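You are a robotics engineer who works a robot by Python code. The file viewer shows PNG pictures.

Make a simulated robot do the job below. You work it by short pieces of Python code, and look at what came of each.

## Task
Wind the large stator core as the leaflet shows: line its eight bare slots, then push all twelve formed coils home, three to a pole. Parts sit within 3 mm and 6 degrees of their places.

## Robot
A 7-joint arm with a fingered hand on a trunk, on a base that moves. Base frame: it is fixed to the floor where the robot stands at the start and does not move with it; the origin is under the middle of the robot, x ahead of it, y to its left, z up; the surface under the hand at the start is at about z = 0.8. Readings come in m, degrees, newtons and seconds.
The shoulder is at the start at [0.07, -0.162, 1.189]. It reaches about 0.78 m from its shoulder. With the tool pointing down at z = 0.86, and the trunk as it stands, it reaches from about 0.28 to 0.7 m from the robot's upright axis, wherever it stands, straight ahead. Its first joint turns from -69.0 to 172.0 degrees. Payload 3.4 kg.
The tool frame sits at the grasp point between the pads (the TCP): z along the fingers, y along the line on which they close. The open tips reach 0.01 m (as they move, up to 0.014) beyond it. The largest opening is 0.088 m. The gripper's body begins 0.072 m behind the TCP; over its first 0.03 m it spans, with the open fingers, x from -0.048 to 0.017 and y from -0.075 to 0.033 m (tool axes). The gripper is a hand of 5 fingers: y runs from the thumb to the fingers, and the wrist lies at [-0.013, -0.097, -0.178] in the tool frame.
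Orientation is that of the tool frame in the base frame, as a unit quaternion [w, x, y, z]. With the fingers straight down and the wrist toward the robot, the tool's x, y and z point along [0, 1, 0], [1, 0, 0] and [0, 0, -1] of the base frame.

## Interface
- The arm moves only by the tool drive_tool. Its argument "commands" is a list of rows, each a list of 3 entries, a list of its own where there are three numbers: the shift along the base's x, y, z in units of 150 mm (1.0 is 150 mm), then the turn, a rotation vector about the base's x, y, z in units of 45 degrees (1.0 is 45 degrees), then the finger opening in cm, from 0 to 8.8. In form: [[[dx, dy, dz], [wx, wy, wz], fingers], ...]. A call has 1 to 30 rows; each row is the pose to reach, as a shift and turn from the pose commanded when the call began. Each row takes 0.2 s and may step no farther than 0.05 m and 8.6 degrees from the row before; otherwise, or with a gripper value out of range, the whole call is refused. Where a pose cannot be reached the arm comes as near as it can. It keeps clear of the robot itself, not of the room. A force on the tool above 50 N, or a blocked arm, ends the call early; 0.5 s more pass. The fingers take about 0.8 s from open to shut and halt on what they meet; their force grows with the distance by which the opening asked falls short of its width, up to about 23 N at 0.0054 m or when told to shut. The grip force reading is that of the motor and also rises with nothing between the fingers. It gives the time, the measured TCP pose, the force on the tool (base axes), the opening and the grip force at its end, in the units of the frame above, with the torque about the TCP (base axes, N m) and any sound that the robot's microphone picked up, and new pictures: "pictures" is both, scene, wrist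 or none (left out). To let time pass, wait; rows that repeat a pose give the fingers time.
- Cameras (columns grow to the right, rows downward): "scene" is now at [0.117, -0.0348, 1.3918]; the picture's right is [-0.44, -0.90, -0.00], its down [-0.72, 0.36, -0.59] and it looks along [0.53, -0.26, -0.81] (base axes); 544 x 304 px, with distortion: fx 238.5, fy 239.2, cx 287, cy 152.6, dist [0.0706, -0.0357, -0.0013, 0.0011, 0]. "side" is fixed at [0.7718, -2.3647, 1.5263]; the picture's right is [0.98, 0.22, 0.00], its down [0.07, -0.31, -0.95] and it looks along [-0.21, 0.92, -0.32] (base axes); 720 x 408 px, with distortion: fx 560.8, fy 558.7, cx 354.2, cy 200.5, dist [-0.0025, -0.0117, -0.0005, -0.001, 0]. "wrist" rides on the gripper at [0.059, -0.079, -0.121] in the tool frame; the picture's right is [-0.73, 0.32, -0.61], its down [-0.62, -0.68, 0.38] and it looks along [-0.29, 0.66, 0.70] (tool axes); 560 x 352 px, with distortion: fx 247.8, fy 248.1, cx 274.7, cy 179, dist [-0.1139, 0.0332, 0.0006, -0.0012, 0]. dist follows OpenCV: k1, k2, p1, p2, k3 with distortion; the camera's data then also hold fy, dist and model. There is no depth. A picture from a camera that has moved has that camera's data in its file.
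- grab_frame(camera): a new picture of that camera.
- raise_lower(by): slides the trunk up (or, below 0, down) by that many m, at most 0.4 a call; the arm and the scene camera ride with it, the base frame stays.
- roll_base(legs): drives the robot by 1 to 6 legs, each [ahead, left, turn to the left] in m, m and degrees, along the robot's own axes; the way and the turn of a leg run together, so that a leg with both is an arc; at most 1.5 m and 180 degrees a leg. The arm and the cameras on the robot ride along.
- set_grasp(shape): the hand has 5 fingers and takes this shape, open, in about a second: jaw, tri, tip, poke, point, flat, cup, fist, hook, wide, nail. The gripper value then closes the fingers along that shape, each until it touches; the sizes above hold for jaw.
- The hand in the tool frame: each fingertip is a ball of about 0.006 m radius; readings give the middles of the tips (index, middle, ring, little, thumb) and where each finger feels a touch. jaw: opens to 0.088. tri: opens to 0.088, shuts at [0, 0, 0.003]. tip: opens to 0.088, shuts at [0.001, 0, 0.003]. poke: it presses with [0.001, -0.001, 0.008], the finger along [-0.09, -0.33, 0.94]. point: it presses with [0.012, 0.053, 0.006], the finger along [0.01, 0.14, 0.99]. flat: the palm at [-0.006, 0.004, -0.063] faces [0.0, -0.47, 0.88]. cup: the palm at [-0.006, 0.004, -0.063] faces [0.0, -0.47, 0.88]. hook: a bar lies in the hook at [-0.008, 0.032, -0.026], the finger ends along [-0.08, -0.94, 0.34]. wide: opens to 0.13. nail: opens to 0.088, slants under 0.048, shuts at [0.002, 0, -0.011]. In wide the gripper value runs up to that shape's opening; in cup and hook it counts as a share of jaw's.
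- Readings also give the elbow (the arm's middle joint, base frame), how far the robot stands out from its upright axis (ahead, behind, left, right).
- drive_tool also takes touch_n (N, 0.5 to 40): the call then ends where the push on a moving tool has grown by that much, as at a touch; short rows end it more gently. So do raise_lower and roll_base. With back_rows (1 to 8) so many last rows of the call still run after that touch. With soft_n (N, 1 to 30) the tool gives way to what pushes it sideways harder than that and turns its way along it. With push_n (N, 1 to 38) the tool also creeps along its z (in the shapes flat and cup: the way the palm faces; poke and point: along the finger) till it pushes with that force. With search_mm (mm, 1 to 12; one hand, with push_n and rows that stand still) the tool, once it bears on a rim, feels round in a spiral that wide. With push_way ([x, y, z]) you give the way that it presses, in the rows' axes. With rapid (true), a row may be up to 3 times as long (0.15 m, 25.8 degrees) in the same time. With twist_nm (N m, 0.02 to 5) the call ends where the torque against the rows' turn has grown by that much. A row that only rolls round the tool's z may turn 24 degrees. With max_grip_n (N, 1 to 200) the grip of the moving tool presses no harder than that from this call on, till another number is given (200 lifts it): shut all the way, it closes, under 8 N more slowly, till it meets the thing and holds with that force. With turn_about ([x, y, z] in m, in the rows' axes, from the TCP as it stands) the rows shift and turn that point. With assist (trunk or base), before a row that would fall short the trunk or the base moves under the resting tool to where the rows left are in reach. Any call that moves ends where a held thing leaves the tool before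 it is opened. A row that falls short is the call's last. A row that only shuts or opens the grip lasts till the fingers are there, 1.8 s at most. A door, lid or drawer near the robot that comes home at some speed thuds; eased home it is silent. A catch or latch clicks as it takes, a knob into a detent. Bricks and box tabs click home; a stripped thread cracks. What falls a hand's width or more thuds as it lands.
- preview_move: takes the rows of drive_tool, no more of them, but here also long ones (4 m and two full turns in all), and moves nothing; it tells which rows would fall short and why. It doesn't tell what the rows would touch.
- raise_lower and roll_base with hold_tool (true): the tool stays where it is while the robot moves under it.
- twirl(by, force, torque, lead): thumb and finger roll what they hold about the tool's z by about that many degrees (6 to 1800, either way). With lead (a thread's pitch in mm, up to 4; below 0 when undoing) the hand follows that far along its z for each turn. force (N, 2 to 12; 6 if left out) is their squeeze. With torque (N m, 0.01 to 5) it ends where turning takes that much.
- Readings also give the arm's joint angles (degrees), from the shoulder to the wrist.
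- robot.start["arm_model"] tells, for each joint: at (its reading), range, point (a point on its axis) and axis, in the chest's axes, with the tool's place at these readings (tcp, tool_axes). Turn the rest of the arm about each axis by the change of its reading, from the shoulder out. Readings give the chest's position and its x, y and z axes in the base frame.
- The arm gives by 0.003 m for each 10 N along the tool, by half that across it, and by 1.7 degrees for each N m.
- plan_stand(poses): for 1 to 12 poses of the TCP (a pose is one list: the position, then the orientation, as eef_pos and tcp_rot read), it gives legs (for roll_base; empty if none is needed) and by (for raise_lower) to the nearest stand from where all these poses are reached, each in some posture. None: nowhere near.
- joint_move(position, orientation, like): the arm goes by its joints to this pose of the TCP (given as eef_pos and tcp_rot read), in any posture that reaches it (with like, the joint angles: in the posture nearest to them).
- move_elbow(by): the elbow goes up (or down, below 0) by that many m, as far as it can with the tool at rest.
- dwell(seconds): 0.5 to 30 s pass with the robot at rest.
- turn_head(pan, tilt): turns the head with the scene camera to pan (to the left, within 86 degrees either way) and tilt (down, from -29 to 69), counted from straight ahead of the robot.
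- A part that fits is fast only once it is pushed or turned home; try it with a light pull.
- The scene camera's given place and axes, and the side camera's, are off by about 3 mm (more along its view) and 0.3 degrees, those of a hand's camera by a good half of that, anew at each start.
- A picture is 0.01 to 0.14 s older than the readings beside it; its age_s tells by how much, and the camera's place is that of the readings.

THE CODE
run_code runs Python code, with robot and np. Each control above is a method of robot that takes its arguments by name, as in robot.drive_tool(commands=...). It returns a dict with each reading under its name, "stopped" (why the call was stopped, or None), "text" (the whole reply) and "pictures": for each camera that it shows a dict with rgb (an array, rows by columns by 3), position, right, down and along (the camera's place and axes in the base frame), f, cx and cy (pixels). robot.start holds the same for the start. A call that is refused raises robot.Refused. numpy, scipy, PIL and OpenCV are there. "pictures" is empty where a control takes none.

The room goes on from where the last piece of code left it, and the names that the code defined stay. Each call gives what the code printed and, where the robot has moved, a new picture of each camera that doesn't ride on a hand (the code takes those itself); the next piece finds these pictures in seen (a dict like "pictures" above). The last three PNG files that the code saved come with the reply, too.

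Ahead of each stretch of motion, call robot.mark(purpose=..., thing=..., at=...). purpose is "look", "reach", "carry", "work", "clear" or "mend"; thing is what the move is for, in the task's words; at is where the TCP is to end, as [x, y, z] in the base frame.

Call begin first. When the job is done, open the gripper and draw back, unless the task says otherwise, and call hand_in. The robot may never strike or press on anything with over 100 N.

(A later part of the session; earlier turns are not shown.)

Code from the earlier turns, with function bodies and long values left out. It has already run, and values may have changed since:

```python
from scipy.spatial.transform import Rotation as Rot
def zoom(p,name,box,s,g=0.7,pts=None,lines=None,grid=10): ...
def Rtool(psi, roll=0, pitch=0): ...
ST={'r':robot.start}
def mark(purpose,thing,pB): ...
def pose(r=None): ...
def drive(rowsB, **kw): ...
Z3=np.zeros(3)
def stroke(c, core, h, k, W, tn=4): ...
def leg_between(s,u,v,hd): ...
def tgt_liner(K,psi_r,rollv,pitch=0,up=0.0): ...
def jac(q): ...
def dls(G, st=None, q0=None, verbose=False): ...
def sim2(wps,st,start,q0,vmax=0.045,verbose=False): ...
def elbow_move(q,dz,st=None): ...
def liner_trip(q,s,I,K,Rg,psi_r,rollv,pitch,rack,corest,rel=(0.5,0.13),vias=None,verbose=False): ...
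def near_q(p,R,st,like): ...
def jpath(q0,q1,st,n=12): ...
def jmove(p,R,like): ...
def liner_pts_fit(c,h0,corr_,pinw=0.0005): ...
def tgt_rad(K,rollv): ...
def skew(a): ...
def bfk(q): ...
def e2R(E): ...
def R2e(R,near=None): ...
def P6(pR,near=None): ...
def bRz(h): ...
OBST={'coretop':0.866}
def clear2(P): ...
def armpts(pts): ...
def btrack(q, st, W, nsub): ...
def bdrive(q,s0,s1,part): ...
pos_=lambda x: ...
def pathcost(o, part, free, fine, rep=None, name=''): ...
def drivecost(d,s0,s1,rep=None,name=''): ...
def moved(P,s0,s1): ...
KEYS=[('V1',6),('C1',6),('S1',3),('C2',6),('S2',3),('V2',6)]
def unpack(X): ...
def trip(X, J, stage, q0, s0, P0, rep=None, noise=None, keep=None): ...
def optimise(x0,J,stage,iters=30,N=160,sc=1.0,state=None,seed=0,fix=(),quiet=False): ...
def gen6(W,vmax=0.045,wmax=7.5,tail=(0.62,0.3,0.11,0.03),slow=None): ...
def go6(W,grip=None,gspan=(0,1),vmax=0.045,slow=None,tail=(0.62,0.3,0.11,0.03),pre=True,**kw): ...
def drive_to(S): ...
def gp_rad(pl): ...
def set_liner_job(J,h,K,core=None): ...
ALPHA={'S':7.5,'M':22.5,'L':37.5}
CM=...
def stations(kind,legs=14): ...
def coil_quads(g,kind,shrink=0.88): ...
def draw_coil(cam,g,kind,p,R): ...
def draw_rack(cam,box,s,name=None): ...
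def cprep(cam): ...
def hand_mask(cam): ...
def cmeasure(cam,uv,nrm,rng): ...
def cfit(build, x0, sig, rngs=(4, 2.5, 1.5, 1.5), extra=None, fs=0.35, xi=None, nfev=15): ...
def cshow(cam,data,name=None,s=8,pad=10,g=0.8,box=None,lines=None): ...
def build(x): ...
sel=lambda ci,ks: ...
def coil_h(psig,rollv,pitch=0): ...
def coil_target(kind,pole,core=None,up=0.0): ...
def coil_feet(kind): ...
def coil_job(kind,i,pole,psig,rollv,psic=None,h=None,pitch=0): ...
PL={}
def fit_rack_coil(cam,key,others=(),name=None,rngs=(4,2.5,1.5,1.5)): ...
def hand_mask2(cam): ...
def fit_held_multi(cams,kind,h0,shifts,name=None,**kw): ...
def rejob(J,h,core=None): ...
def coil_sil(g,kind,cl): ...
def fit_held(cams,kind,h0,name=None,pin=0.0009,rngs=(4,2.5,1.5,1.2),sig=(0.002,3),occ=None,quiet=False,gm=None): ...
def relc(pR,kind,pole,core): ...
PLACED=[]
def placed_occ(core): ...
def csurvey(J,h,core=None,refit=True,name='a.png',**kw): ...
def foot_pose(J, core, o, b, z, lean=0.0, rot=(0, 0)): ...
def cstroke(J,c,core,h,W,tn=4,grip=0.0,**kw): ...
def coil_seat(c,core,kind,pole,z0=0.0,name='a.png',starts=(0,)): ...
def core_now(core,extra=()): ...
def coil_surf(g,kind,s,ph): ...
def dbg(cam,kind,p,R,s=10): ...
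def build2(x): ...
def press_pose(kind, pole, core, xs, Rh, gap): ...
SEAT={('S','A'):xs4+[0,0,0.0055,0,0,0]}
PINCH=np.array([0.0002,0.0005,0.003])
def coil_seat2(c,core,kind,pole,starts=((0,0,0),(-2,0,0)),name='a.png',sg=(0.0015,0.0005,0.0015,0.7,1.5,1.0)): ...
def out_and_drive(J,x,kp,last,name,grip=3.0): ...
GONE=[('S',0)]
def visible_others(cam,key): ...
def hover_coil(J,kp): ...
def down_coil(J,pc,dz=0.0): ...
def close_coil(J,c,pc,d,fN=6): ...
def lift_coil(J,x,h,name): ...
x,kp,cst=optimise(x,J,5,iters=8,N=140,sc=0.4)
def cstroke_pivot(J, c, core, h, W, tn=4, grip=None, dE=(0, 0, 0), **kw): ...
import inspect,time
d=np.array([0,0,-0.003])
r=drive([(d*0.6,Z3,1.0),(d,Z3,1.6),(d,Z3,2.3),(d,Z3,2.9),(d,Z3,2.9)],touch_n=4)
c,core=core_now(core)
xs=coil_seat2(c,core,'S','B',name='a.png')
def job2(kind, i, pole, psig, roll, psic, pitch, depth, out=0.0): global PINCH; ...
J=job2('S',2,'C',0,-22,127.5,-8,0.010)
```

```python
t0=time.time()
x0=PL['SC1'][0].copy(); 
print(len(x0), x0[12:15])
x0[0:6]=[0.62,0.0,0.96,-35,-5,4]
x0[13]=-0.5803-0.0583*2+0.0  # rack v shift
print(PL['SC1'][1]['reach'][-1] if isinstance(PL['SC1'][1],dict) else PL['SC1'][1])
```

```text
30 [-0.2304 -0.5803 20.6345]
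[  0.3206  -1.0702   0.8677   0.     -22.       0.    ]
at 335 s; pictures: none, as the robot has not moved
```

```python
t0=time.time()
x0[13]=-0.5803-0.0583*2
x,kp,cst=optimise(x0,J,0,iters=22,N=160,sc=0.6)
print(time.time()-t0,cst); print({k:v.round(3).tolist() for k,v in unpack(x).items()})
for k in kp: print(k,kp[k].round(3).tolist())
```

```text
cost 119.0
out       rows 11 m 9 fine 0 rate 12 ac 0.079 hc 0.068/0.039 err 0.0006 q [43, 133, -76, 135, 77, -55, 60]
drive     to [-0.28  -0.675 12.853  1.211] clr 0.036 umax -0.038 tin 0.113
reach     rows 10 m 13 fine 29 rate 18 ac 0.134 hc 0.066/0.092 err 0.0033 q [40, 72, -64, 54, 61, -18, 7]
lift      rows 9 m 10 fine 0 rate 15 ac 0.138 hc 0.190/0.096 err 0.0021 q [51, 127, -66, 134, 114, -33, -47]
drive     to [-0.031  0.03  52.95   1.211] clr 0.044 umax -0.031 tin 0.177
approach  rows 8 m 8 fine 8 rate 17 ac 0.017 hc 0.047/0.069 err 0.0008 q [47, 70, -74, 39, 153, -73, -140]
{'V1': [0.609, 0.004, 0.968, -31.421, -9.606, 8.688], 'C1': [0.456, -0.103, 0.999, 13.812, -10.859, 25.304], 'S1': [-0.28, -0.675, 12.853], 'C2': [0.355, -0.305, 1.051, 55.805, -14.502, 3.891], 'S2': [-0.031, 0.03, 52.95], 'V2': [0.597, 0.063, 1.026, 113.572, -22.287, 0.192]}
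13.316083431243896 118.95266343619829
{'V1': [0.609, 0.004, 0.968, -31.421, -9.606, 8.688], 'C1': [0.456, -0.103, 0.999, 13.812, -10.859, 25.304], 'S1': [-0.28, -0.675, 12.853], 'C2': [0.355, -0.305, 1.051, 55.805, -14.502, 3.891], 'S2': [-0.031, 0.03, 52.95], 'V2': [0.597, 0.063, 1.026, 113.572, -22.287, 0.192]}
out [[0.704, -0.032, 0.881, -53.517, -1.586, -2.025], [0.704, -0.032, 0.916, -53.517, -1.586, -2.025], [0.609, 0.004, 0.968, -31.421, -9.606, 8.688], [0.407, 0.086, 0.999, 13.812, -10.859, 25.304]]
S1 [-0.28, -0.675, 12.853, 1.211]
reach [[-0.038, -1.075, 0.999, -32.228, -10.859, 25.304], [0.32, -1.187, 0.909, 0.0, -22.0, -8.0], [0.32, -1.187, 0.859, 0.0, -22.0, -8.0]]
lift [[0.32, -1.187, 0.859, 0.0, -22.0, -8.0], [0.32, -1.187, 0.904, 0.0, -22.0, -8.0], [0.075, -0.98, 1.051, 55.805, -14.502, 3.891]]
S2 [-0.031, 0.03, 52.95, 1.211]
approach [[0.437, 0.025, 1.051, 95.902, -14.502, 3.891], [0.597, 0.063, 1.026, 113.572, -22.287, 0.192], [0.625, 0.068, 0.944, 127.43, -22.0, -8.0], [0.625, 0.068, 0.924, 127.43, -22.0, -8.0], [0.625, 0.068, 0.864, 127.43, -22.0, -8.0]]
q [47.209, 70.085, -73.957, 38.743, 153.347, -73.362, -139.83]
at 335 s; pictures: none, as the robot has not moved
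```

```python
print({k:round(float(v[2]),1) for k,v in PL.items()})
res={}
for rl,pt in [(-22,-8),(-28,-8),(-22,0),(-15,-8)]:
    Jt=job2('S',2,'C',0,rl,127.5,pt,0.010); print('=====',rl,pt)
    xa,kpa,ca=optimise(x,Jt,0,iters=25,N=160,sc=0.4,seed=1); res[rl,pt]=(xa,kpa,ca,Jt)
```

```text
{'SA': 63.3, 'SB': 71.5, 'SC1': 76.2, 'SD1': 88.4, 'SC2': 96.1, 'SD2': 139.1, 'LD1': 133.1, 'MD1': 90.0}
===== -22 -8
cost 113.1
out       rows 11 m 11 fine 0 rate 11 ac 0.079 hc 0.065/0.039 err 0.0014 q [46, 126, -68, 133, 85, -66, 62]
drive     to [-0.267 -0.668 12.622  1.211] clr 0.039 umax -0.035 tin 0.113
reach     rows 9 m 15 fine 32 rate 17 ac 0.134 hc 0.066/0.092 err 0.0020 q [39, 74, -66, 57, 60, -16, 11]
lift      rows 9 m 11 fine 0 rate 14 ac 0.138 hc 0.174/0.096 err 0.0019 q [49, 125, -66, 133, 112, -32, -42]
drive     to [-0.031  0.026 52.869  1.211] clr 0.036 umax -0.031 tin 0.178
approach  rows 8 m 8 fine 8 rate 16 ac 0.017 hc 0.050/0.068 err 0.0010 q [48, 69, -74, 38, 153, -73, -140]
{'V1': [0.608, 0.002, 0.962, -37.418, -12.918, 9.583], 'C1': [0.456, -0.063, 1.011, 11.847, -8.694, 28.668], 'S1': [-0.267, -0.668, 12.622], 'C2': [0.365, -0.303, 1.044, 52.866, -12.843, 2.757], 'S2': [-0.031, 0.026, 52.869], 'V2': [0.581, 0.052, 1.035, 117.139, -20.588, 0.415]}
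===== -28 -8
cost 122.1
out       rows 12 m 11 fine 0 rate 12 ac 0.079 hc 0.065/0.039 err 0.0012 q [46, 125, -68, 133, 85, -67, 59]
drive     to [-0.27  -0.644 11.046  1.211] clr 0.038 umax -0.036 tin 0.113
reach     rows 10 m 14 fine 26 rate 16 ac 0.130 hc 0.066/0.088 err 0.0024 q [40, 70, -63, 51, 53, -17, 8]
lift      rows 9 m 13 fine 0 rate 15 ac 0.134 hc 0.171/0.092 err 0.0024 q [45, 122, -58, 131, 109, -32, -40]
drive     to [-0.032  0.06  48.457  1.211] clr 0.038 umax -0.032 tin 0.163
approach  rows 8 m 9 fine 9 rate 18 ac 0.008 hc 0.048/0.055 err 0.0008 q [46, 69, -71, 41, 153, -72, -146]
{'V1': [0.612, 0.022, 0.974, -31.66, -12.736, 6.461], 'C1': [0.454, -0.064, 1.01, 16.444, -10.169, 30.308], 'S1': [-0.27, -0.644, 11.046], 'C2': [0.384, -0.306, 1.058, 54.495, -17.031, 2.734], 'S2': [-0.032, 0.06, 48.457], 'V2': [0.582, 0.06, 1.03, 108.498, -22.418, -0.924]}
===== -22 0
cost 83.9
out       rows 10 m 13 fine 0 rate 11 ac 0.079 hc 0.062/0.039 err 0.0011 q [47, 132, -72, 131, 90, -63, 59]
drive     to [-0.24  -0.66  18.4    1.211] clr 0.047 umax -0.038 tin 0.113
reach     rows 9 m 17 fine 36 rate 15 ac 0.143 hc 0.064/0.088 err 0.0014 q [38, 84, -75, 61, 69, -18, 13]
lift      rows 8 m 13 fine 0 rate 14 ac 0.146 hc 0.155/0.092 err 0.0019 q [53, 131, -70, 131, 112, -35, -43]
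drive     to [-0.043  0.05  51.65   1.211] clr 0.040 umax -0.043 tin 0.157
approach  rows 8 m 13 fine 15 rate 15 ac 0.027 hc 0.048/0.064 err 0.0007 q [51, 73, -78, 46, 148, -65, -135]
{'V1': [0.622, 0.004, 0.972, -34.016, -8.882, 8.58], 'C1': [0.454, -0.093, 1.018, 6.184, -7.973, 30.05], 'S1': [-0.24, -0.66, 18.4], 'C2': [0.376, -0.317, 1.054, 51.75, -14.596, 5.833], 'S2': [-0.043, 0.05, 51.65], 'V2': [0.581, 0.044, 1.028, 111.225, -21.702, 2.623]}
===== -15 -8
cost 114.0
out       rows 11 m 11 fine 0 rate 14 ac 0.079 hc 0.065/0.039 err 0.0010 q [43, 127, -67, 133, 87, -65, 59]
drive     to [-0.279 -0.698 15.084  1.211] clr 0.043 umax -0.039 tin 0.113
reach     rows 9 m 15 fine 32 rate 20 ac 0.138 hc 0.067/0.096 err 0.0016 q [38, 76, -66, 57, 76, -16, 2]
lift      rows 9 m 11 fine 0 rate 14 ac 0.141 hc 0.187/0.100 err 0.0018 q [55, 128, -71, 133, 118, -35, -46]
drive     to [-0.026 -0.028 58.678  1.211] clr 0.040 umax -0.026 tin 0.210
approach  rows 8 m 7 fine 7 rate 16 ac 0.019 hc 0.048/0.065 err 0.0009 q [54, 69, -85, 35, 157, -74, -133]
{'V1': [0.586, 0.013, 0.961, -31.504, -13.976, 7.244], 'C1': [0.453, -0.071, 1.014, 14.425, -10.146, 30.753], 'S1': [-0.279, -0.698, 15.084], 'C2': [0.355, -0.294, 1.046, 52.645, -9.342, 1.499], 'S2': [-0.026, -0.028, 58.678], 'V2': [0.587, 0.039, 1.028, 116.343, -19.585, -3.466]}
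at 335 s; pictures: none, as the robot has not moved
```

```python
print(unpack(PL['SC2'][0]), PL['SC2'][1]['reach'][-1], PL['SC2'][1]['approach'][-1])
print(unpack(PL['SD1'][0]), PL['SD1'][1]['reach'][-1], PL['SD1'][1]['approach'][-1])
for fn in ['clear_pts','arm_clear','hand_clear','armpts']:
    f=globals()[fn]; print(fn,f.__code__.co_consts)
print(robot.start['arm_model'])
```

```text
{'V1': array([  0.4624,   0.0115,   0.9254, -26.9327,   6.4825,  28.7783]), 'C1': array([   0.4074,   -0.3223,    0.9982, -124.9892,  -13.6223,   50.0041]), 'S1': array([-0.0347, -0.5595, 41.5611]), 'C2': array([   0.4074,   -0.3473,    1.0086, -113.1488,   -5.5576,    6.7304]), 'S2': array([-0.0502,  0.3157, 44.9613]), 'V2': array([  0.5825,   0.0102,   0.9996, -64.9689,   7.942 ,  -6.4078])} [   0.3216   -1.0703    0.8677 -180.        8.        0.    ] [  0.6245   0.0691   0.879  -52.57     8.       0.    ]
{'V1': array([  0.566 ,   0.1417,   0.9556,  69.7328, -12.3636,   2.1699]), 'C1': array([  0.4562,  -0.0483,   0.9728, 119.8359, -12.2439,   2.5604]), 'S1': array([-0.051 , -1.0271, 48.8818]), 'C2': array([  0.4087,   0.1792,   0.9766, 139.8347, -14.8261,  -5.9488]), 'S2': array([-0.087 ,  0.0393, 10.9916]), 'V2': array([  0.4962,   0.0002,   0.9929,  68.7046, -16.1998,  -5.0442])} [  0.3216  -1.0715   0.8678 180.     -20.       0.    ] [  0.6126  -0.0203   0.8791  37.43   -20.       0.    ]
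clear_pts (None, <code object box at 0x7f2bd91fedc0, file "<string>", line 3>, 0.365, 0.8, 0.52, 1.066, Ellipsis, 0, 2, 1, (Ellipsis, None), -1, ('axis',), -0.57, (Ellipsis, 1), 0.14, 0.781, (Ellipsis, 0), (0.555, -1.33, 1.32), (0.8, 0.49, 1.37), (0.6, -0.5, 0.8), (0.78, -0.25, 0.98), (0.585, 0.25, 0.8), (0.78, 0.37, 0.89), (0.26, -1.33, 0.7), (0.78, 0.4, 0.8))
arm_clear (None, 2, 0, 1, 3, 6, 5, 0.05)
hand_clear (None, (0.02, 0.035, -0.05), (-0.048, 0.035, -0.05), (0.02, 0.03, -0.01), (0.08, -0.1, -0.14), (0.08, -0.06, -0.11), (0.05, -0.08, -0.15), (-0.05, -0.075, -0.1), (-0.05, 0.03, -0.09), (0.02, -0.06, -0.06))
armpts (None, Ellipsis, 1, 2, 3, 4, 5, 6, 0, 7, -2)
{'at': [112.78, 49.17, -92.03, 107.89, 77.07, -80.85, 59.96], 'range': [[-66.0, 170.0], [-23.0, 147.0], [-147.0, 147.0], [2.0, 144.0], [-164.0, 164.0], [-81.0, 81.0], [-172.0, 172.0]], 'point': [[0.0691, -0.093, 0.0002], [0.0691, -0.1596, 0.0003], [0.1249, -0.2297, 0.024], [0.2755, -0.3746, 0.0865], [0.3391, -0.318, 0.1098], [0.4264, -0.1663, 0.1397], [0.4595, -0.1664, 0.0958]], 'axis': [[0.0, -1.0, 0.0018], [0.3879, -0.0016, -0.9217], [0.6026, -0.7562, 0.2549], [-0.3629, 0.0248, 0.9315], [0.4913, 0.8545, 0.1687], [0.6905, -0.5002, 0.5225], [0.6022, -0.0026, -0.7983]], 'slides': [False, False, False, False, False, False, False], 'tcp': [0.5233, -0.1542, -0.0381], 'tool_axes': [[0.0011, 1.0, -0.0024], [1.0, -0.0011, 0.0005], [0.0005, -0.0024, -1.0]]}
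at 335 s; pictures: none, as the robot has not moved
```

```python
for rl,pt in [(8,-8),(0,-8)]:
    Jt=job2('S',2,'C',-180,rl,-52.5,pt,0.010); print('=====',rl,pt)
    x0=PL['SC2'][0].copy(); x0[13]-=0.117; x0[:6]=[0.56,-0.02,0.95,-60,0,15]
    xa,kpa,ca=optimise(x0,Jt,0,iters=35,N=160,sc=0.6,seed=1); res['b',rl,pt]=(xa,kpa,ca,Jt)
Jt=job2('S',2,'C',0,-18,127.5,-4,0.010); print('=====')
xa,kpa,ca=optimise(res[-22,0][0],Jt,0,iters=25,N=160,sc=0.4,seed=1); res[-18,-4]=(xa,kpa,ca,Jt)
```

```text
===== 8 -8
cost 94.0
out       rows 12 m 12 fine 0 rate 12 ac 0.079 hc 0.040/0.039 err 0.0009 q [38, 135, -96, 122, 127, -56, 124]
drive     to [-0.047 -0.752 49.892  1.211] clr 0.042 umax -0.029 tin 0.113
reach     rows 13 m 10 fine 12 rate 13 ac 0.134 hc 0.057/0.096 err 0.0015 q [24, 97, -122, 64, 150, -66, 158]
lift      rows 7 m 10 fine 0 rate 9 ac 0.141 hc 0.067/0.103 err 0.0005 q [16, 131, -95, 101, 112, -58, 151]
drive     to [-0.055  0.297 53.222  1.211] clr 0.064 umax -0.043 tin 0.104
approach  rows 13 m 17 fine 30 rate 8 ac 0.080 hc 0.047/0.074 err 0.0012 q [-4, 98, -54, 84, 44, -47, 142]
{'V1': [0.591, -0.018, 0.925, -60.738, 0.493, 24.598], 'C1': [0.383, -0.147, 0.97, -104.248, -26.142, 34.146], 'S1': [-0.047, -0.752, 49.892], 'C2': [0.403, -0.411, 1.002, -139.641, 3.62, -2.295], 'S2': [-0.055, 0.297, 53.222], 'V2': [0.592, 0.028, 1.012, -82.636, 13.451, -4.634]}
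===== 0 -8
cost 92.9
out       rows 11 m 11 fine 0 rate 12 ac 0.073 hc 0.044/0.039 err 0.0010 q [38, 136, -92, 120, 127, -66, 121]
drive     to [-0.048 -0.806 52.546  1.211] clr 0.042 umax -0.035 tin 0.113
reach     rows 13 m 10 fine 13 rate 10 ac 0.137 hc 0.062/0.103 err 0.0012 q [32, 102, -125, 72, 150, -66, 157]
lift      rows 8 m 11 fine 0 rate 8 ac 0.144 hc 0.064/0.110 err 0.0006 q [16, 133, -92, 115, 103, -62, 154]
drive     to [-0.051  0.266 57.244  1.211] clr 0.055 umax -0.038 tin 0.108
approach  rows 11 m 15 fine 26 rate 8 ac 0.082 hc 0.047/0.079 err 0.0010 q [2, 97, -57, 83, 52, -55, 132]
{'V1': [0.522, -0.008, 0.94, -75.998, -7.415, 32.816], 'C1': [0.385, -0.152, 0.992, -100.605, -29.435, 32.245], 'S1': [-0.048, -0.806, 52.546], 'C2': [0.377, -0.35, 1.0, -128.072, -4.606, -8.257], 'S2': [-0.051, 0.266, 57.244], 'V2': [0.577, -0.001, 1.011, -75.919, 4.002, -10.104]}
=====
cost 93.9
out       rows 10 m 13 fine 0 rate 14 ac 0.079 hc 0.071/0.039 err 0.0014 q [47, 128, -67, 131, 92, -66, 60]
drive     to [-0.253 -0.68  15.769  1.211] clr 0.046 umax -0.036 tin 0.113
reach     rows 9 m 16 fine 36 rate 17 ac 0.141 hc 0.067/0.093 err 0.0015 q [38, 81, -70, 61, 70, -17, 11]
lift      rows 8 m 12 fine 0 rate 13 ac 0.145 hc 0.169/0.097 err 0.0019 q [56, 129, -71, 132, 117, -36, -47]
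drive     to [-0.035  0.016 55.085  1.211] clr 0.040 umax -0.034 tin 0.179
approach  rows 7 m 9 fine 10 rate 15 ac 0.027 hc 0.048/0.069 err 0.0008 q [52, 71, -80, 41, 151, -70, -134]
{'V1': [0.605, 0.004, 0.972, -39.464, -7.697, 9.984], 'C1': [0.455, -0.064, 1.025, 8.163, -5.915, 30.301], 'S1': [-0.253, -0.68, 15.769], 'C2': [0.36, -0.306, 1.051, 52.477, -11.491, 2.584], 'S2': [-0.035, 0.016, 55.085], 'V2': [0.572, 0.048, 1.029, 111.797, -16.701, -0.966]}
at 335 s; pictures: none, as the robot has not moved
```

```python
J=job2('S',2,'C',-180,0,-52.5,-8,0.012)
x,kp,cst=optimise(res['b',0,-8][0],J,0,iters=15,N=160,sc=0.3,seed=2); PL['SC3']=(x,kp,cst)
print(kp['out'].round(3))
x,kp,cst=out_and_drive(J,x,kp,'small coil 2','small coil 3',3.0)
print(kp['reach'].round(3))
```

```text
cost 90.4
out       rows 12 m 13 fine 0 rate 12 ac 0.078 hc 0.044/0.039 err 0.0010 q [37, 134, -90, 124, 127, -63, 132]
drive     to [-0.042 -0.806 52.715  1.211] clr 0.042 umax -0.032 tin 0.113
reach     rows 12 m 11 fine 14 rate 10 ac 0.135 hc 0.059/0.101 err 0.0013 q [33, 102, -127, 73, 150, -65, 157]
lift      rows 7 m 12 fine 0 rate 9 ac 0.142 hc 0.068/0.108 err 0.0007 q [18, 133, -95, 110, 110, -63, 153]
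drive     to [-0.055  0.248 58.986  1.211] clr 0.057 umax -0.033 tin 0.104
approach  rows 12 m 15 fine 26 rate 8 ac 0.085 hc 0.046/0.078 err 0.0008 q [1, 97, -56, 82, 53, -55, 132]
{'V1': [0.519, -0.002, 0.936, -76.982, -9.686, 33.5], 'C1': [0.38, -0.13, 0.985, -108.088, -28.827, 29.187], 'S1': [-0.042, -0.806, 52.715], 'C2': [0.374, -0.363, 1.003, -136.227, -3.258, -7.029], 'S2': [-0.055, 0.248, 58.986], 'V2': [0.559, 0.007, 1.009, -78.396, 2.222, -9.404]}
[[   0.704   -0.032    0.881  -53.517   -1.586   -2.025]
 [   0.704   -0.032    0.916  -53.517   -1.586   -2.025]
 [   0.519   -0.002    0.936  -76.982   -9.686   33.5  ]
 [   0.331    0.058    0.985 -108.088  -28.827   29.187]]
model {'n': 15, 'm': 12, 'step': 12, 'ac': np.float64(0.074), 'hc': np.float64(0.04), 'err': np.float64(0.0), 'q': [30, 135, -88, 124, 131, -58, 128]}
preview: every row is in reach
t 339.4 stop None | p [0.3301 0.0594 0.9859] psi -122.8 z [-0.254  0.594 -0.764] | F [-0.7 -0.9 -0.4] | w 0.0282 gf 0.0 | q [42, 134, -91, 124, 124, -65, 136] | st [-0.052  0.188 58.893  1.216]
drive clr 0.045 umax -0.032 tin 0.110
t 344.6 stop None | p [ 0.331  -0.9695  0.9865] psi -129.9 z [-0.178  0.621 -0.763] | F [0.3 0.4 0.4] | w 0.0282 gf 0.1 | q [42, 134, -91, 124, 124, -65, 136] | st [-0.03  -0.794 51.738  1.215]
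landed off [ 0.011  0.004 -0.667]
cost 62.9
reach     rows 12 m 10 fine 12 rate 12 ac 0.136 hc 0.060/0.101 err 0.0015 q [42, 103, -134, 73, 146, -65, 157]
lift      rows 7 m 11 fine 0 rate 11 ac 0.142 hc 0.068/0.108 err 0.0010 q [24, 132, -100, 104, 104, -63, 150]
drive     to [-0.06   0.251 58.287  1.215] clr 0.054 umax -0.026 tin 0.099
approach  rows 12 m 16 fine 23 rate 7 ac 0.095 hc 0.046/0.063 err 0.0009 q [8, 95, -60, 80, 52, -57, 129]
{'V1': [0.519, -0.002, 0.936, -76.982, -9.686, 33.5], 'C1': [0.38, -0.13, 0.985, -108.088, -28.827, 29.187], 'S1': [-0.041, -0.798, 52.405], 'C2': [0.378, -0.405, 1.003, -134.798, -1.403, -6.783], 'S2': [-0.06, 0.251, 58.287], 'V2': [0.558, 0.008, 1.004, -74.805, 2.811, -9.131]}
[[   0.331   -0.97     0.986 -114.745  -28.928   29.276]
 [   0.322   -1.187    0.907 -180.       0.      -8.   ]
 [   0.322   -1.187    0.857 -180.       0.      -8.   ]]
at 345 s; pictures: scene, side
```

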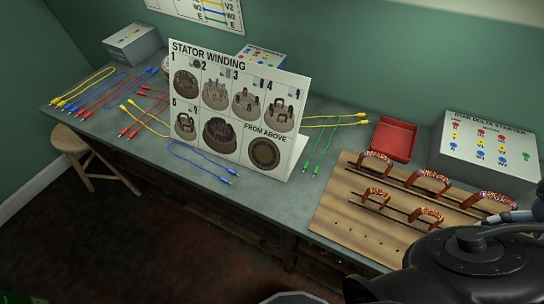

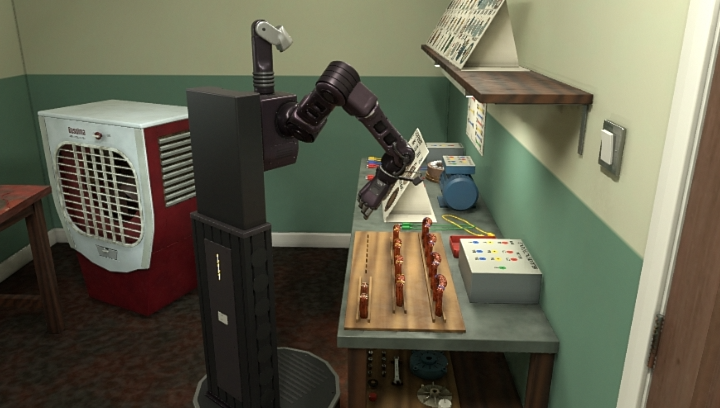

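```python
W=kp['reach'].copy(); print(W.round(3))
c,pc=hover_coil(J,kp); zoom(c,'b.png',(100,60,480,352),3)
```

```text
[[   0.331   -0.97     0.986 -114.745  -28.928   29.276]
 [   0.322   -1.187    0.907 -180.       0.      -8.   ]
 [   0.322   -1.187    0.857 -180.       0.      -8.   ]]
model {'n': 14, 'm': 11, 'step': 9, 'ac': np.float64(0.15), 'hc': np.float64(0.091), 'err': np.float64(0.0), 'q': [26, 104, -122, 76, 150, -64, 155]}
preview: every row is in reach
t 347.7 stop None | p [ 0.3246 -1.1882  0.8751] psi 179.9 z [-0.139  0.001 -0.99 ] | F [0.4 0.5 0.4] | w 0.0282 gf 0.2 | q [34, 106, -126, 76, 145, -66, 158] | st [-0.029 -0.793 51.738  1.215]
coil ('S', 2) n 192 rms 0.23 d mm [-1.11  1.79 -1.01] [0.17 0.01] yaw 0.7 sd [0.26 0.04 0.35]
to go [ -3.8   3.1 -19.5]
at 348 s; pictures: scene, side, a.png, b.png
```

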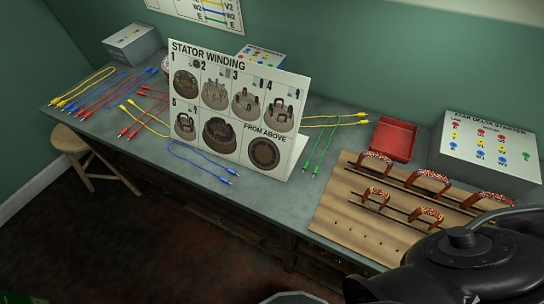

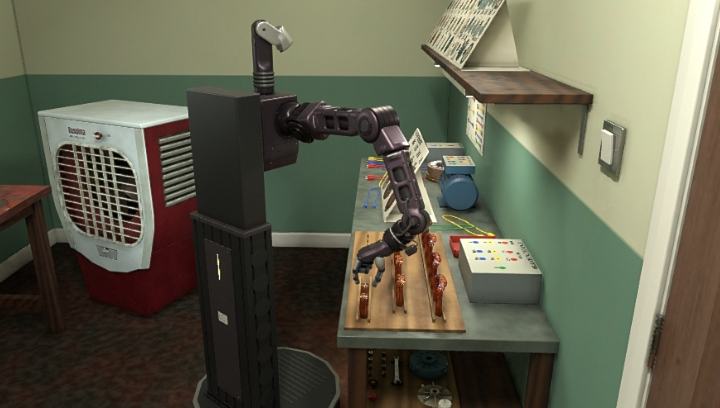

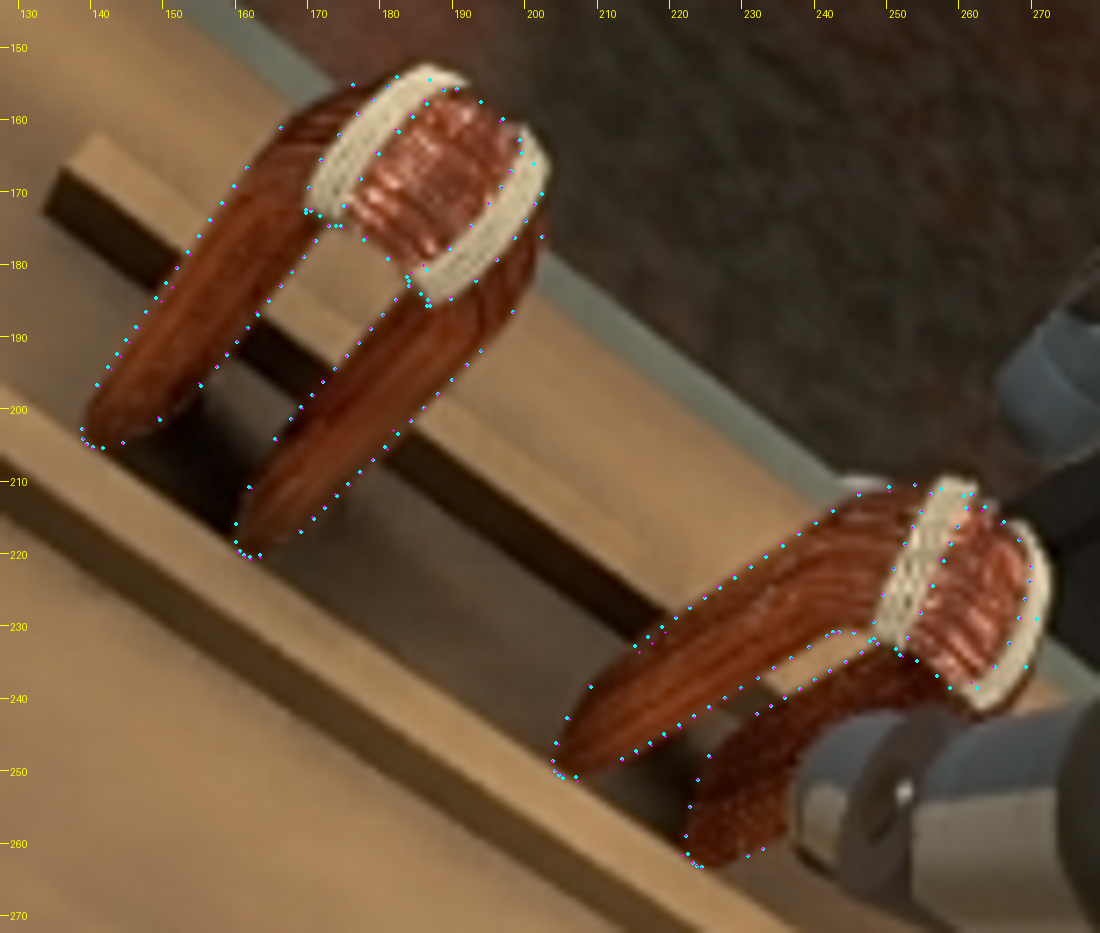

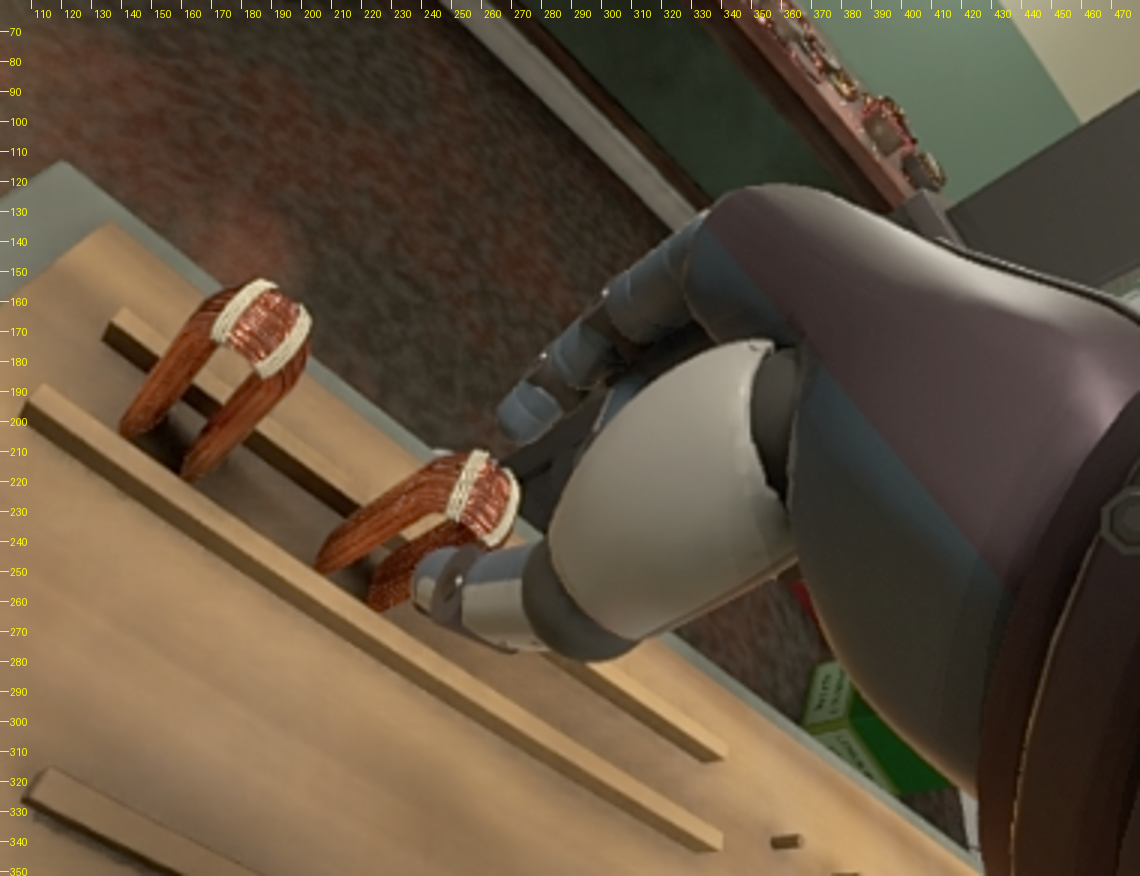

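```python
c,pc,d=down_coil(J,pc); print(J['h0'][0])
```

```text
t 348.9 stop None | p [ 0.3211 -1.1846  0.8564] psi 179.9 z [-0.14  0.   -0.99] | F [0.1 0.2 0. ] | w 0.0282 gf 0.1 | q [36, 103, -130, 75, 148, -63, 157] | st [-0.029 -0.793 51.738  1.215]
coil ('S', 2) n 172 rms 0.25 d mm [-0.23  2.21 -0.26] [0.1  0.18] yaw 0.8 sd [0.25 0.04 0.31]
left [ 0.5  0.1 -0.1]
tips rel arch [[-21.7, 0.5, -9.3], [21.1, 0.7, -15.3]]
[ 0.0005  0.002  -0.0089]
at 349 s; pictures: scene, side, a.png
```

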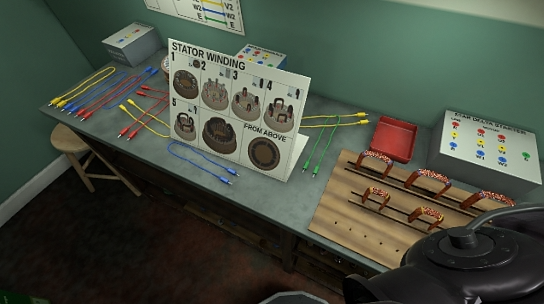

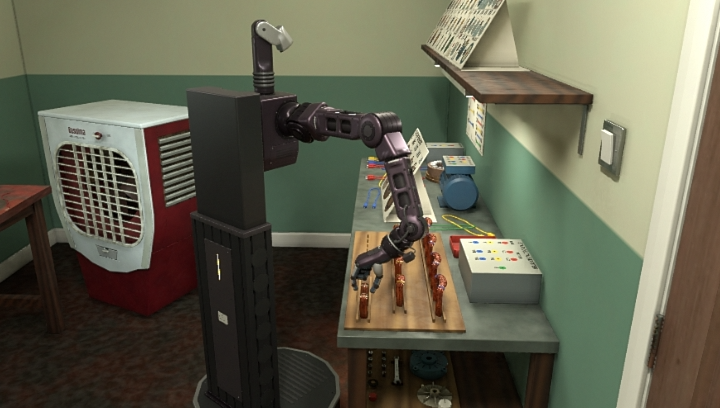

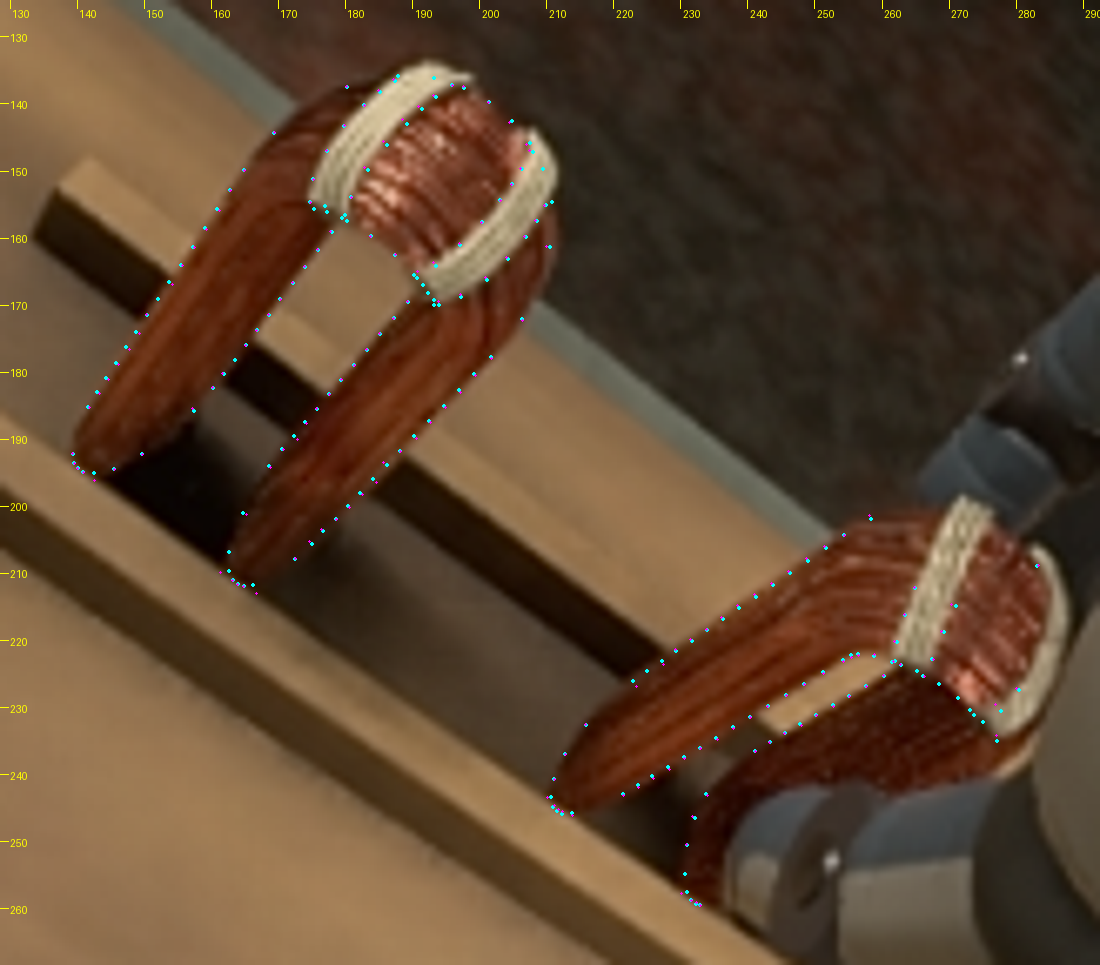

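```python
c,h=close_coil(J,c,pc,d,8); print(c['r'].get('touch')); print(Rot.from_matrix(J['h0'][1].T@h[1]).as_rotvec(degrees=True).round(1))
```

```text
t 351.4 stop None | p [ 0.3212 -1.1846  0.8563] psi 179.9 z [-0.14  0.   -0.99] | F [ 0.2 -0.   0.5] | w 0.0054 gf 3.6 | q [36, 103, -130, 75, 148, -63, 157] | st [-0.029 -0.794 51.738  1.215]
    {'mean force': [0.0, -0.04, -0.01], 'touch': [[0.0019, 0.0081, -0.0021], None, None, None, [-0.0002, -0.0043, -0.0017]]}
held n 59 rms 0.22 arch [-0.5  2.6 -9.8] down [-0.009 -0.175  0.985] out [-0.081 -0.981 -0.175] | tips [ -0.7  -0.9 -11.2] touch [-0.8 -1.4 -7.9] | moved [-0.2  0.3  0.4] [-0.1 -0.2  0.2] sd 0.90
in rack [-1.   1.   0.9] [ 0.4 -2.   4.6] [0.0008, 0.0072, 0.0011] [0.0, -0.0046, 0.0016]
[[0.0019, 0.0081, -0.0021], None, None, None, [-0.0002, -0.0043, -0.0017]]
[ 0.4 -2.1  4.7]
at 351 s; pictures: scene, side, a.png
```

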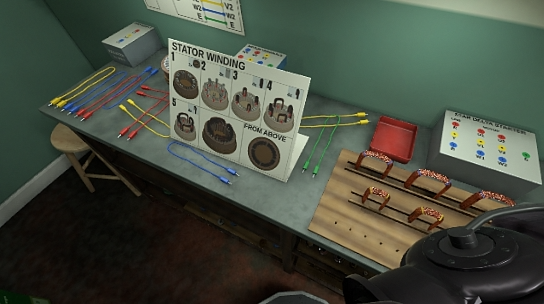

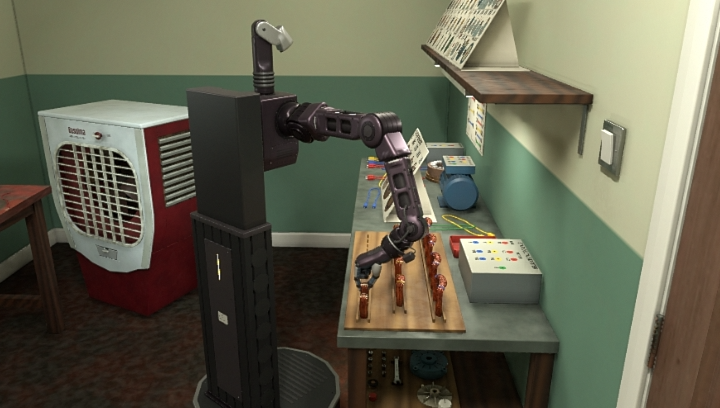

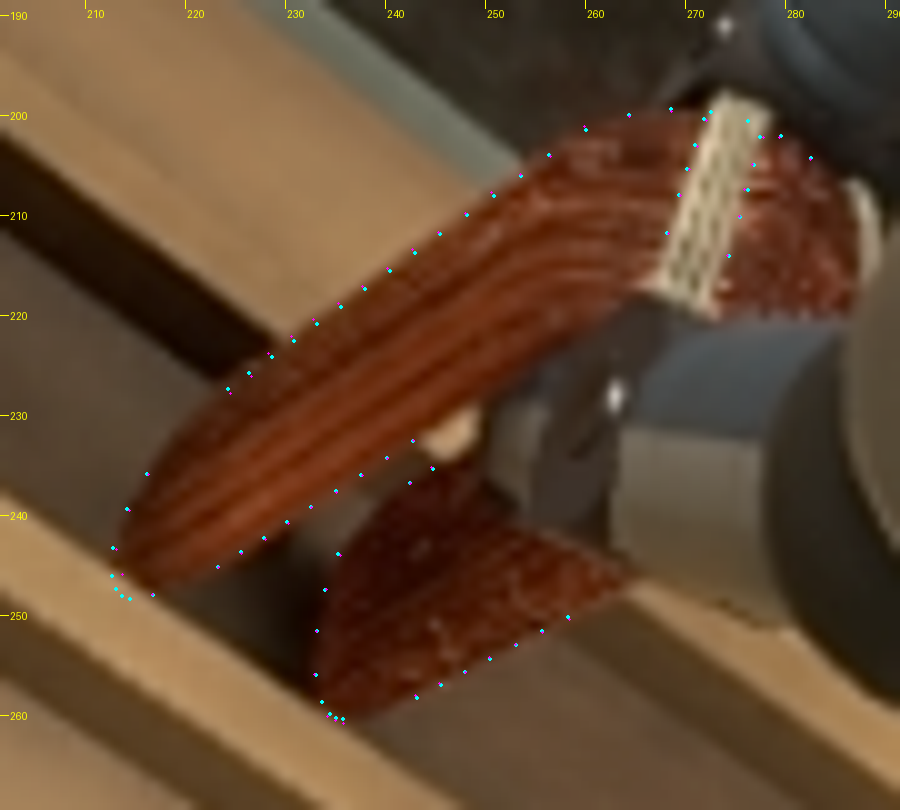

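```python
x,c,h=lift_coil(J,x,h,'small coil 3'); print(Rot.from_matrix(J['h0'][1].T@h[1]).as_rotvec(degrees=True).round(1), c['r'].get('touch')); print(J['Tp'])
```

```text
cost 855.3
lift      rows 45 m 0 fine 0 rate 9 ac 0.128 hc 0.069/0.107 err 0.2536 q [13, 128, -101, 96, 122, -59, 147]
drive     to [-0.064  0.262 57.891  1.215] clr 0.061 umax -0.027 tin 0.095
approach  rows 13 m 19 fine 21 rate 10 ac 0.087 hc 0.044/0.059 err 0.0012 q [-12, 93, -39, 77, 53, -60, 131]
{'V1': [0.519, -0.002, 0.936, -76.982, -9.686, 33.5], 'C1': [0.38, -0.13, 0.985, -108.088, -28.827, 29.187], 'S1': [-0.041, -0.798, 52.405], 'C2': [0.383, -0.415, 1.003, -147.364, 0.87, -5.687], 'S2': [-0.064, 0.262, 57.891], 'V2': [0.563, 0.006, 0.996, -77.948, 1.714, -8.002]}
model {'n': 64, 'm': 0, 'step': 122, 'ac': np.float64(0.108), 'hc': np.float64(0.083), 'err': np.float64(1.1725), 'q': [11, 128, -101, 96, -55, 58, -35]}
Traceback (most recent call last):
  File "code205", line 1, in <module>
    x,c,h=lift_coil(J,x,h,'small coil 3'); print(Rot.from_matrix(J['h0'][1].T@h[1]).as_rotvec(degrees=True).round(1), c['r'].get('touch')); print(J['Tp'])
          ~~~~~~~~~^^^^^^^^^^^^^^^^^^^^^^
  File "code184", line 3, in lift_coil
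    mark('carry',name,J['Tp'][:3]); r=go6(kp['lift'],vmax=0.04,slow=[(0,0.7,0.018)]); c=look(5); print(r['fingertips'][0],r['fingertips'][4])
                                      ~~~^^^^^^^^^^^^^^^^^^^^^^^^^^^^^^^^^^^^^^^^^^^
  File "code131", line 21, in go6
    if not preview(rows): raise Exception('preview failed')
           ~~~~~~~^^^^^^
  File "code13", line 42, in preview
    t=robot.preview_move(commands=rows)['text']; print('preview:',t.split('\nfingertips')[0]); return t.startswith('every row')
      ~~~~~~~~~~~~~~~~~~^^^^^^^^^^^^^^^
Refused: the rows must be a list of 1 to 30 entries
at 351 s; pictures: none, as the robot has not moved
```

```python
import dis
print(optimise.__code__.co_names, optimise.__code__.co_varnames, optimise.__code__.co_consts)
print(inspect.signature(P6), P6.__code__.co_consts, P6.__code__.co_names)
ins=list(dis.get_instructions(optimise)); print([ (i.opname[:10],i.argrepr) for i in ins[:70]])
```

```text
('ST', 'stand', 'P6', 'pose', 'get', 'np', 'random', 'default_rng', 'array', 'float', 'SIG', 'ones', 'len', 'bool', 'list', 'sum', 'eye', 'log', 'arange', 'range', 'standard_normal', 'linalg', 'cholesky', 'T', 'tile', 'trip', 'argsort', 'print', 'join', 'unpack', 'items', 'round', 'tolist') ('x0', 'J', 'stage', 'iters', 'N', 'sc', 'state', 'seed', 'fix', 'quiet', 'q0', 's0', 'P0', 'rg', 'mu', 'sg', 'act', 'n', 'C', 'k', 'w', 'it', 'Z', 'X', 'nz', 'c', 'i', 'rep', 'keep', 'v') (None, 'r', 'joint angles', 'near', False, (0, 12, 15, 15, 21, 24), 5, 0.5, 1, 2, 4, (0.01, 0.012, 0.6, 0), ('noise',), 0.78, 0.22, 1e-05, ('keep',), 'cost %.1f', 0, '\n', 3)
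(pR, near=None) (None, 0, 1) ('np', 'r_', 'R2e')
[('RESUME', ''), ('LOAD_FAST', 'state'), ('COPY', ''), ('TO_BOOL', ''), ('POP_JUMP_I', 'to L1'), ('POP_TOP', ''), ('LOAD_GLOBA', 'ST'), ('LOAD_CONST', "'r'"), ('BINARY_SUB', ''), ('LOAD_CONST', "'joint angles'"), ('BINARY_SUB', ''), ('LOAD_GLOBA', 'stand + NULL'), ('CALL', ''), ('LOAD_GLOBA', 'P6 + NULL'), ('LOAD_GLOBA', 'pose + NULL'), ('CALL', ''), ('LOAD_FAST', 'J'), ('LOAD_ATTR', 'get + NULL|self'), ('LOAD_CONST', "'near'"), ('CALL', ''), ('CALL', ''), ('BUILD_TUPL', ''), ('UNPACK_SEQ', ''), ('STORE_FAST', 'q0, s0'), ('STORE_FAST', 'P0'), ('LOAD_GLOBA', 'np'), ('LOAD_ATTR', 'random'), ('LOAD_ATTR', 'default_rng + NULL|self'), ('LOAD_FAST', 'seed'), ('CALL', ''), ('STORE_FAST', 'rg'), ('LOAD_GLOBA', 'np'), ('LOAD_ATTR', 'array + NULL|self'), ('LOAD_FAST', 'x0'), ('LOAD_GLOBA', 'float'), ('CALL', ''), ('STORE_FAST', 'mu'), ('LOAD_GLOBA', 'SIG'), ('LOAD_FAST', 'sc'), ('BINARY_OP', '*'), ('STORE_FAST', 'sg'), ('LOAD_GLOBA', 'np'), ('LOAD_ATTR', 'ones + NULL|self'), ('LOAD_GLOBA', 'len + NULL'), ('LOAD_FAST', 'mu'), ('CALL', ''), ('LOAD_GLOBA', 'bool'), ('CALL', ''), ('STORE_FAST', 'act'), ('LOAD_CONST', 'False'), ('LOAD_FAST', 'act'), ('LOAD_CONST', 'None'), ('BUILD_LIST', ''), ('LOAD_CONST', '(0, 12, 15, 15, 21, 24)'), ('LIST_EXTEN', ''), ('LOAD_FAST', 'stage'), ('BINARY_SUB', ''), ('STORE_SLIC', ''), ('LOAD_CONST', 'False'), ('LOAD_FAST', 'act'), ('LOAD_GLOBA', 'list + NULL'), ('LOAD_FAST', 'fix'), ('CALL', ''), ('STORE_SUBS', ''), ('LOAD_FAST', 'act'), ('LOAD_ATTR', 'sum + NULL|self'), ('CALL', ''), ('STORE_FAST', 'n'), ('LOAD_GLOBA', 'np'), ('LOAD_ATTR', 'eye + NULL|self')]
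at 351 s; pictures: none, as the robot has not moved
```

```python
_job2=job2
def job2(*a,**k):
    Jn=_job2(*a,**k); Jn['near']=0.58*Jn['psig']; return Jn
J['near']=-105
x=PL['SC3'][0].copy()
x,c,h=lift_coil(J,x,h,'small coil 3'); print(Rot.from_matrix(J['h0'][1].T@h[1]).as_rotvec(degrees=True).round(1), c['r'].get('touch')); print(J['Tp'])
```

```text
cost 40.0
lift      rows 7 m 12 fine 0 rate 9 ac 0.142 hc 0.068/0.107 err 0.0008 q [19, 130, -97, 105, 108, -64, 152]
drive     to [-0.059  0.276 57.578  1.215] clr 0.052 umax -0.026 tin 0.100
approach  rows 12 m 15 fine 22 rate 8 ac 0.089 hc 0.046/0.080 err 0.0008 q [4, 94, -57, 78, 52, -58, 132]
{'V1': [0.519, -0.002, 0.936, -76.982, -9.686, 33.5], 'C1': [0.38, -0.13, 0.985, -108.088, -28.827, 29.187], 'S1': [-0.042, -0.806, 52.715], 'C2': [0.376, -0.388, 1.001, -136.781, -2.523, -8.56], 'S2': [-0.059, 0.276, 57.578], 'V2': [0.558, 0.01, 1.004, -79.832, 1.691, -10.186]}
model {'n': 12, 'm': 13, 'step': 6, 'ac': np.float64(0.127), 'hc': np.float64(0.078), 'err': np.float64(0.0), 'q': [5, 129, -95, 105, 117, -54, 147]}
preview: every row is in reach
t 353.9 stop None | p [ 0.3455 -1.1808  1.0014] psi -136.4 z [-0.133 -0.071 -0.989] | F [ 0.4 -0.2 -0.2] | w 0.0038 gf 8.1 | q [15, 131, -96, 107, 110, -60, 152] | st [-0.029 -0.794 51.743  1.215]
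    {'touch': [[0.0013, 0.0106, -0.0106], None, None, None, [-0.0005, -0.0052, -0.0037]]}
[0.001, 0.0058, 0.0021] [0.0003, -0.0039, 0.0023]
held n 59 rms 0.19 arch [-0.6  2.7 -9.9] down [-0.015 -0.179  0.984] out [-0.06  -0.982 -0.18 ] | tips [ -0.5  -1.4 -12.2] touch [-0.5 -1.  -2.7] | moved [-0.  0.  0.] [ 0.  -0.  -0.1] sd 0.87
[ 0.8 -2.3  3.4] [[0.0013, 0.0106, -0.0106], None, None, None, [-0.0005, -0.0052, -0.0037]]
[  0.6254   0.0703   0.9212 -55.9848   0.8496 -10.3117]
at 354 s; pictures: scene, side, a.png
```

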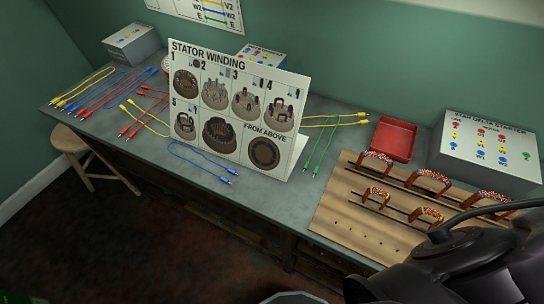

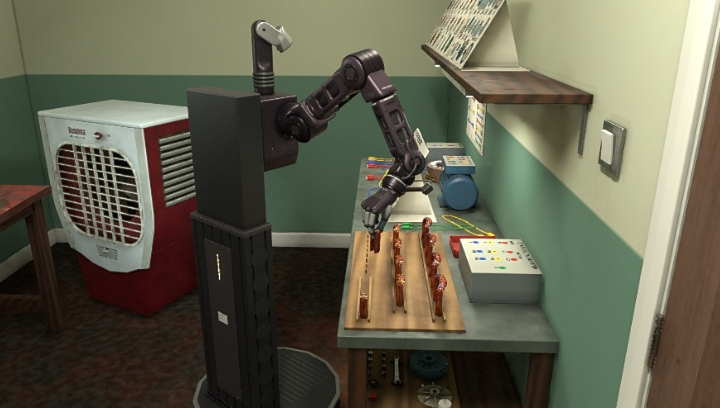

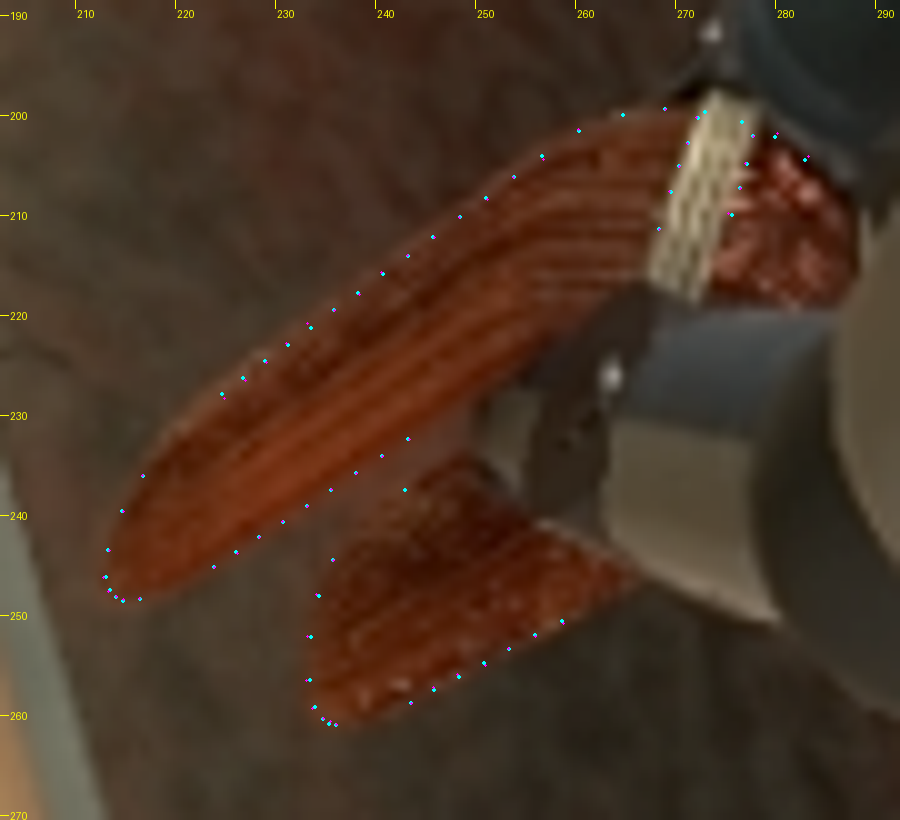

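```python
def to_core(J,x,core,h,name,du=0.008):
    x,kp,cst=optimise(x,J,4,iters=6,N=140,sc=0.25,quiet=True)
    S=unpack(x)['S2'].copy(); S[0]=min(S[0]+du,-0.03); mark('carry',name,J['Tp'][:3]); drive_to(S)
    x,kp,cst=optimise(x,J,5,iters=6,N=140,sc=0.3)
    return x,kp
x,kp=to_core(J,x,core,h,'small coil 3'); print(kp['approach'].round(3))
```

```text
drive clr 0.052 umax -0.024 tin 0.107
t 359.5 stop None | p [ 0.3524 -0.0655  1.0002] psi -129.1 z [-0.122 -0.086 -0.989] | F [-0.3 -0.1 -1.2] | w 0.0029 gf 8.3 | q [15, 131, -96, 107, 110, -61, 152] | st [-0.07   0.271 58.981  1.215]
    {'touch': [[0.0018, 0.0099, -0.0111], None, None, None, [0.001, -0.0052, -0.0036]]}
landed off [-0.018  0.     1.089]
cost 14.0
approach  rows 12 m 18 fine 25 rate 8 ac 0.104 hc 0.039/0.063 err 0.0008 q [4, 93, -58, 75, 53, -56, 131]
{'V1': [0.519, -0.002, 0.936, -76.982, -9.686, 33.5], 'C1': [0.38, -0.13, 0.985, -108.088, -28.827, 29.187], 'S1': [-0.042, -0.806, 52.715], 'C2': [0.376, -0.388, 1.001, -136.781, -2.523, -8.56], 'S2': [-0.06, 0.271, 57.891], 'V2': [0.542, -0.021, 0.976, -84.581, -0.512, -8.837]}
[[   0.352   -0.065    1.    -129.472   -2.3     -8.255]
 [   0.542   -0.021    0.976  -84.581   -0.512   -8.837]
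 [   0.625    0.07     0.941  -55.985    0.85   -10.312]
 [   0.625    0.07     0.921  -55.985    0.85   -10.312]
 [   0.625    0.07     0.861  -55.985    0.85   -10.312]]
at 360 s; pictures: scene, side
```

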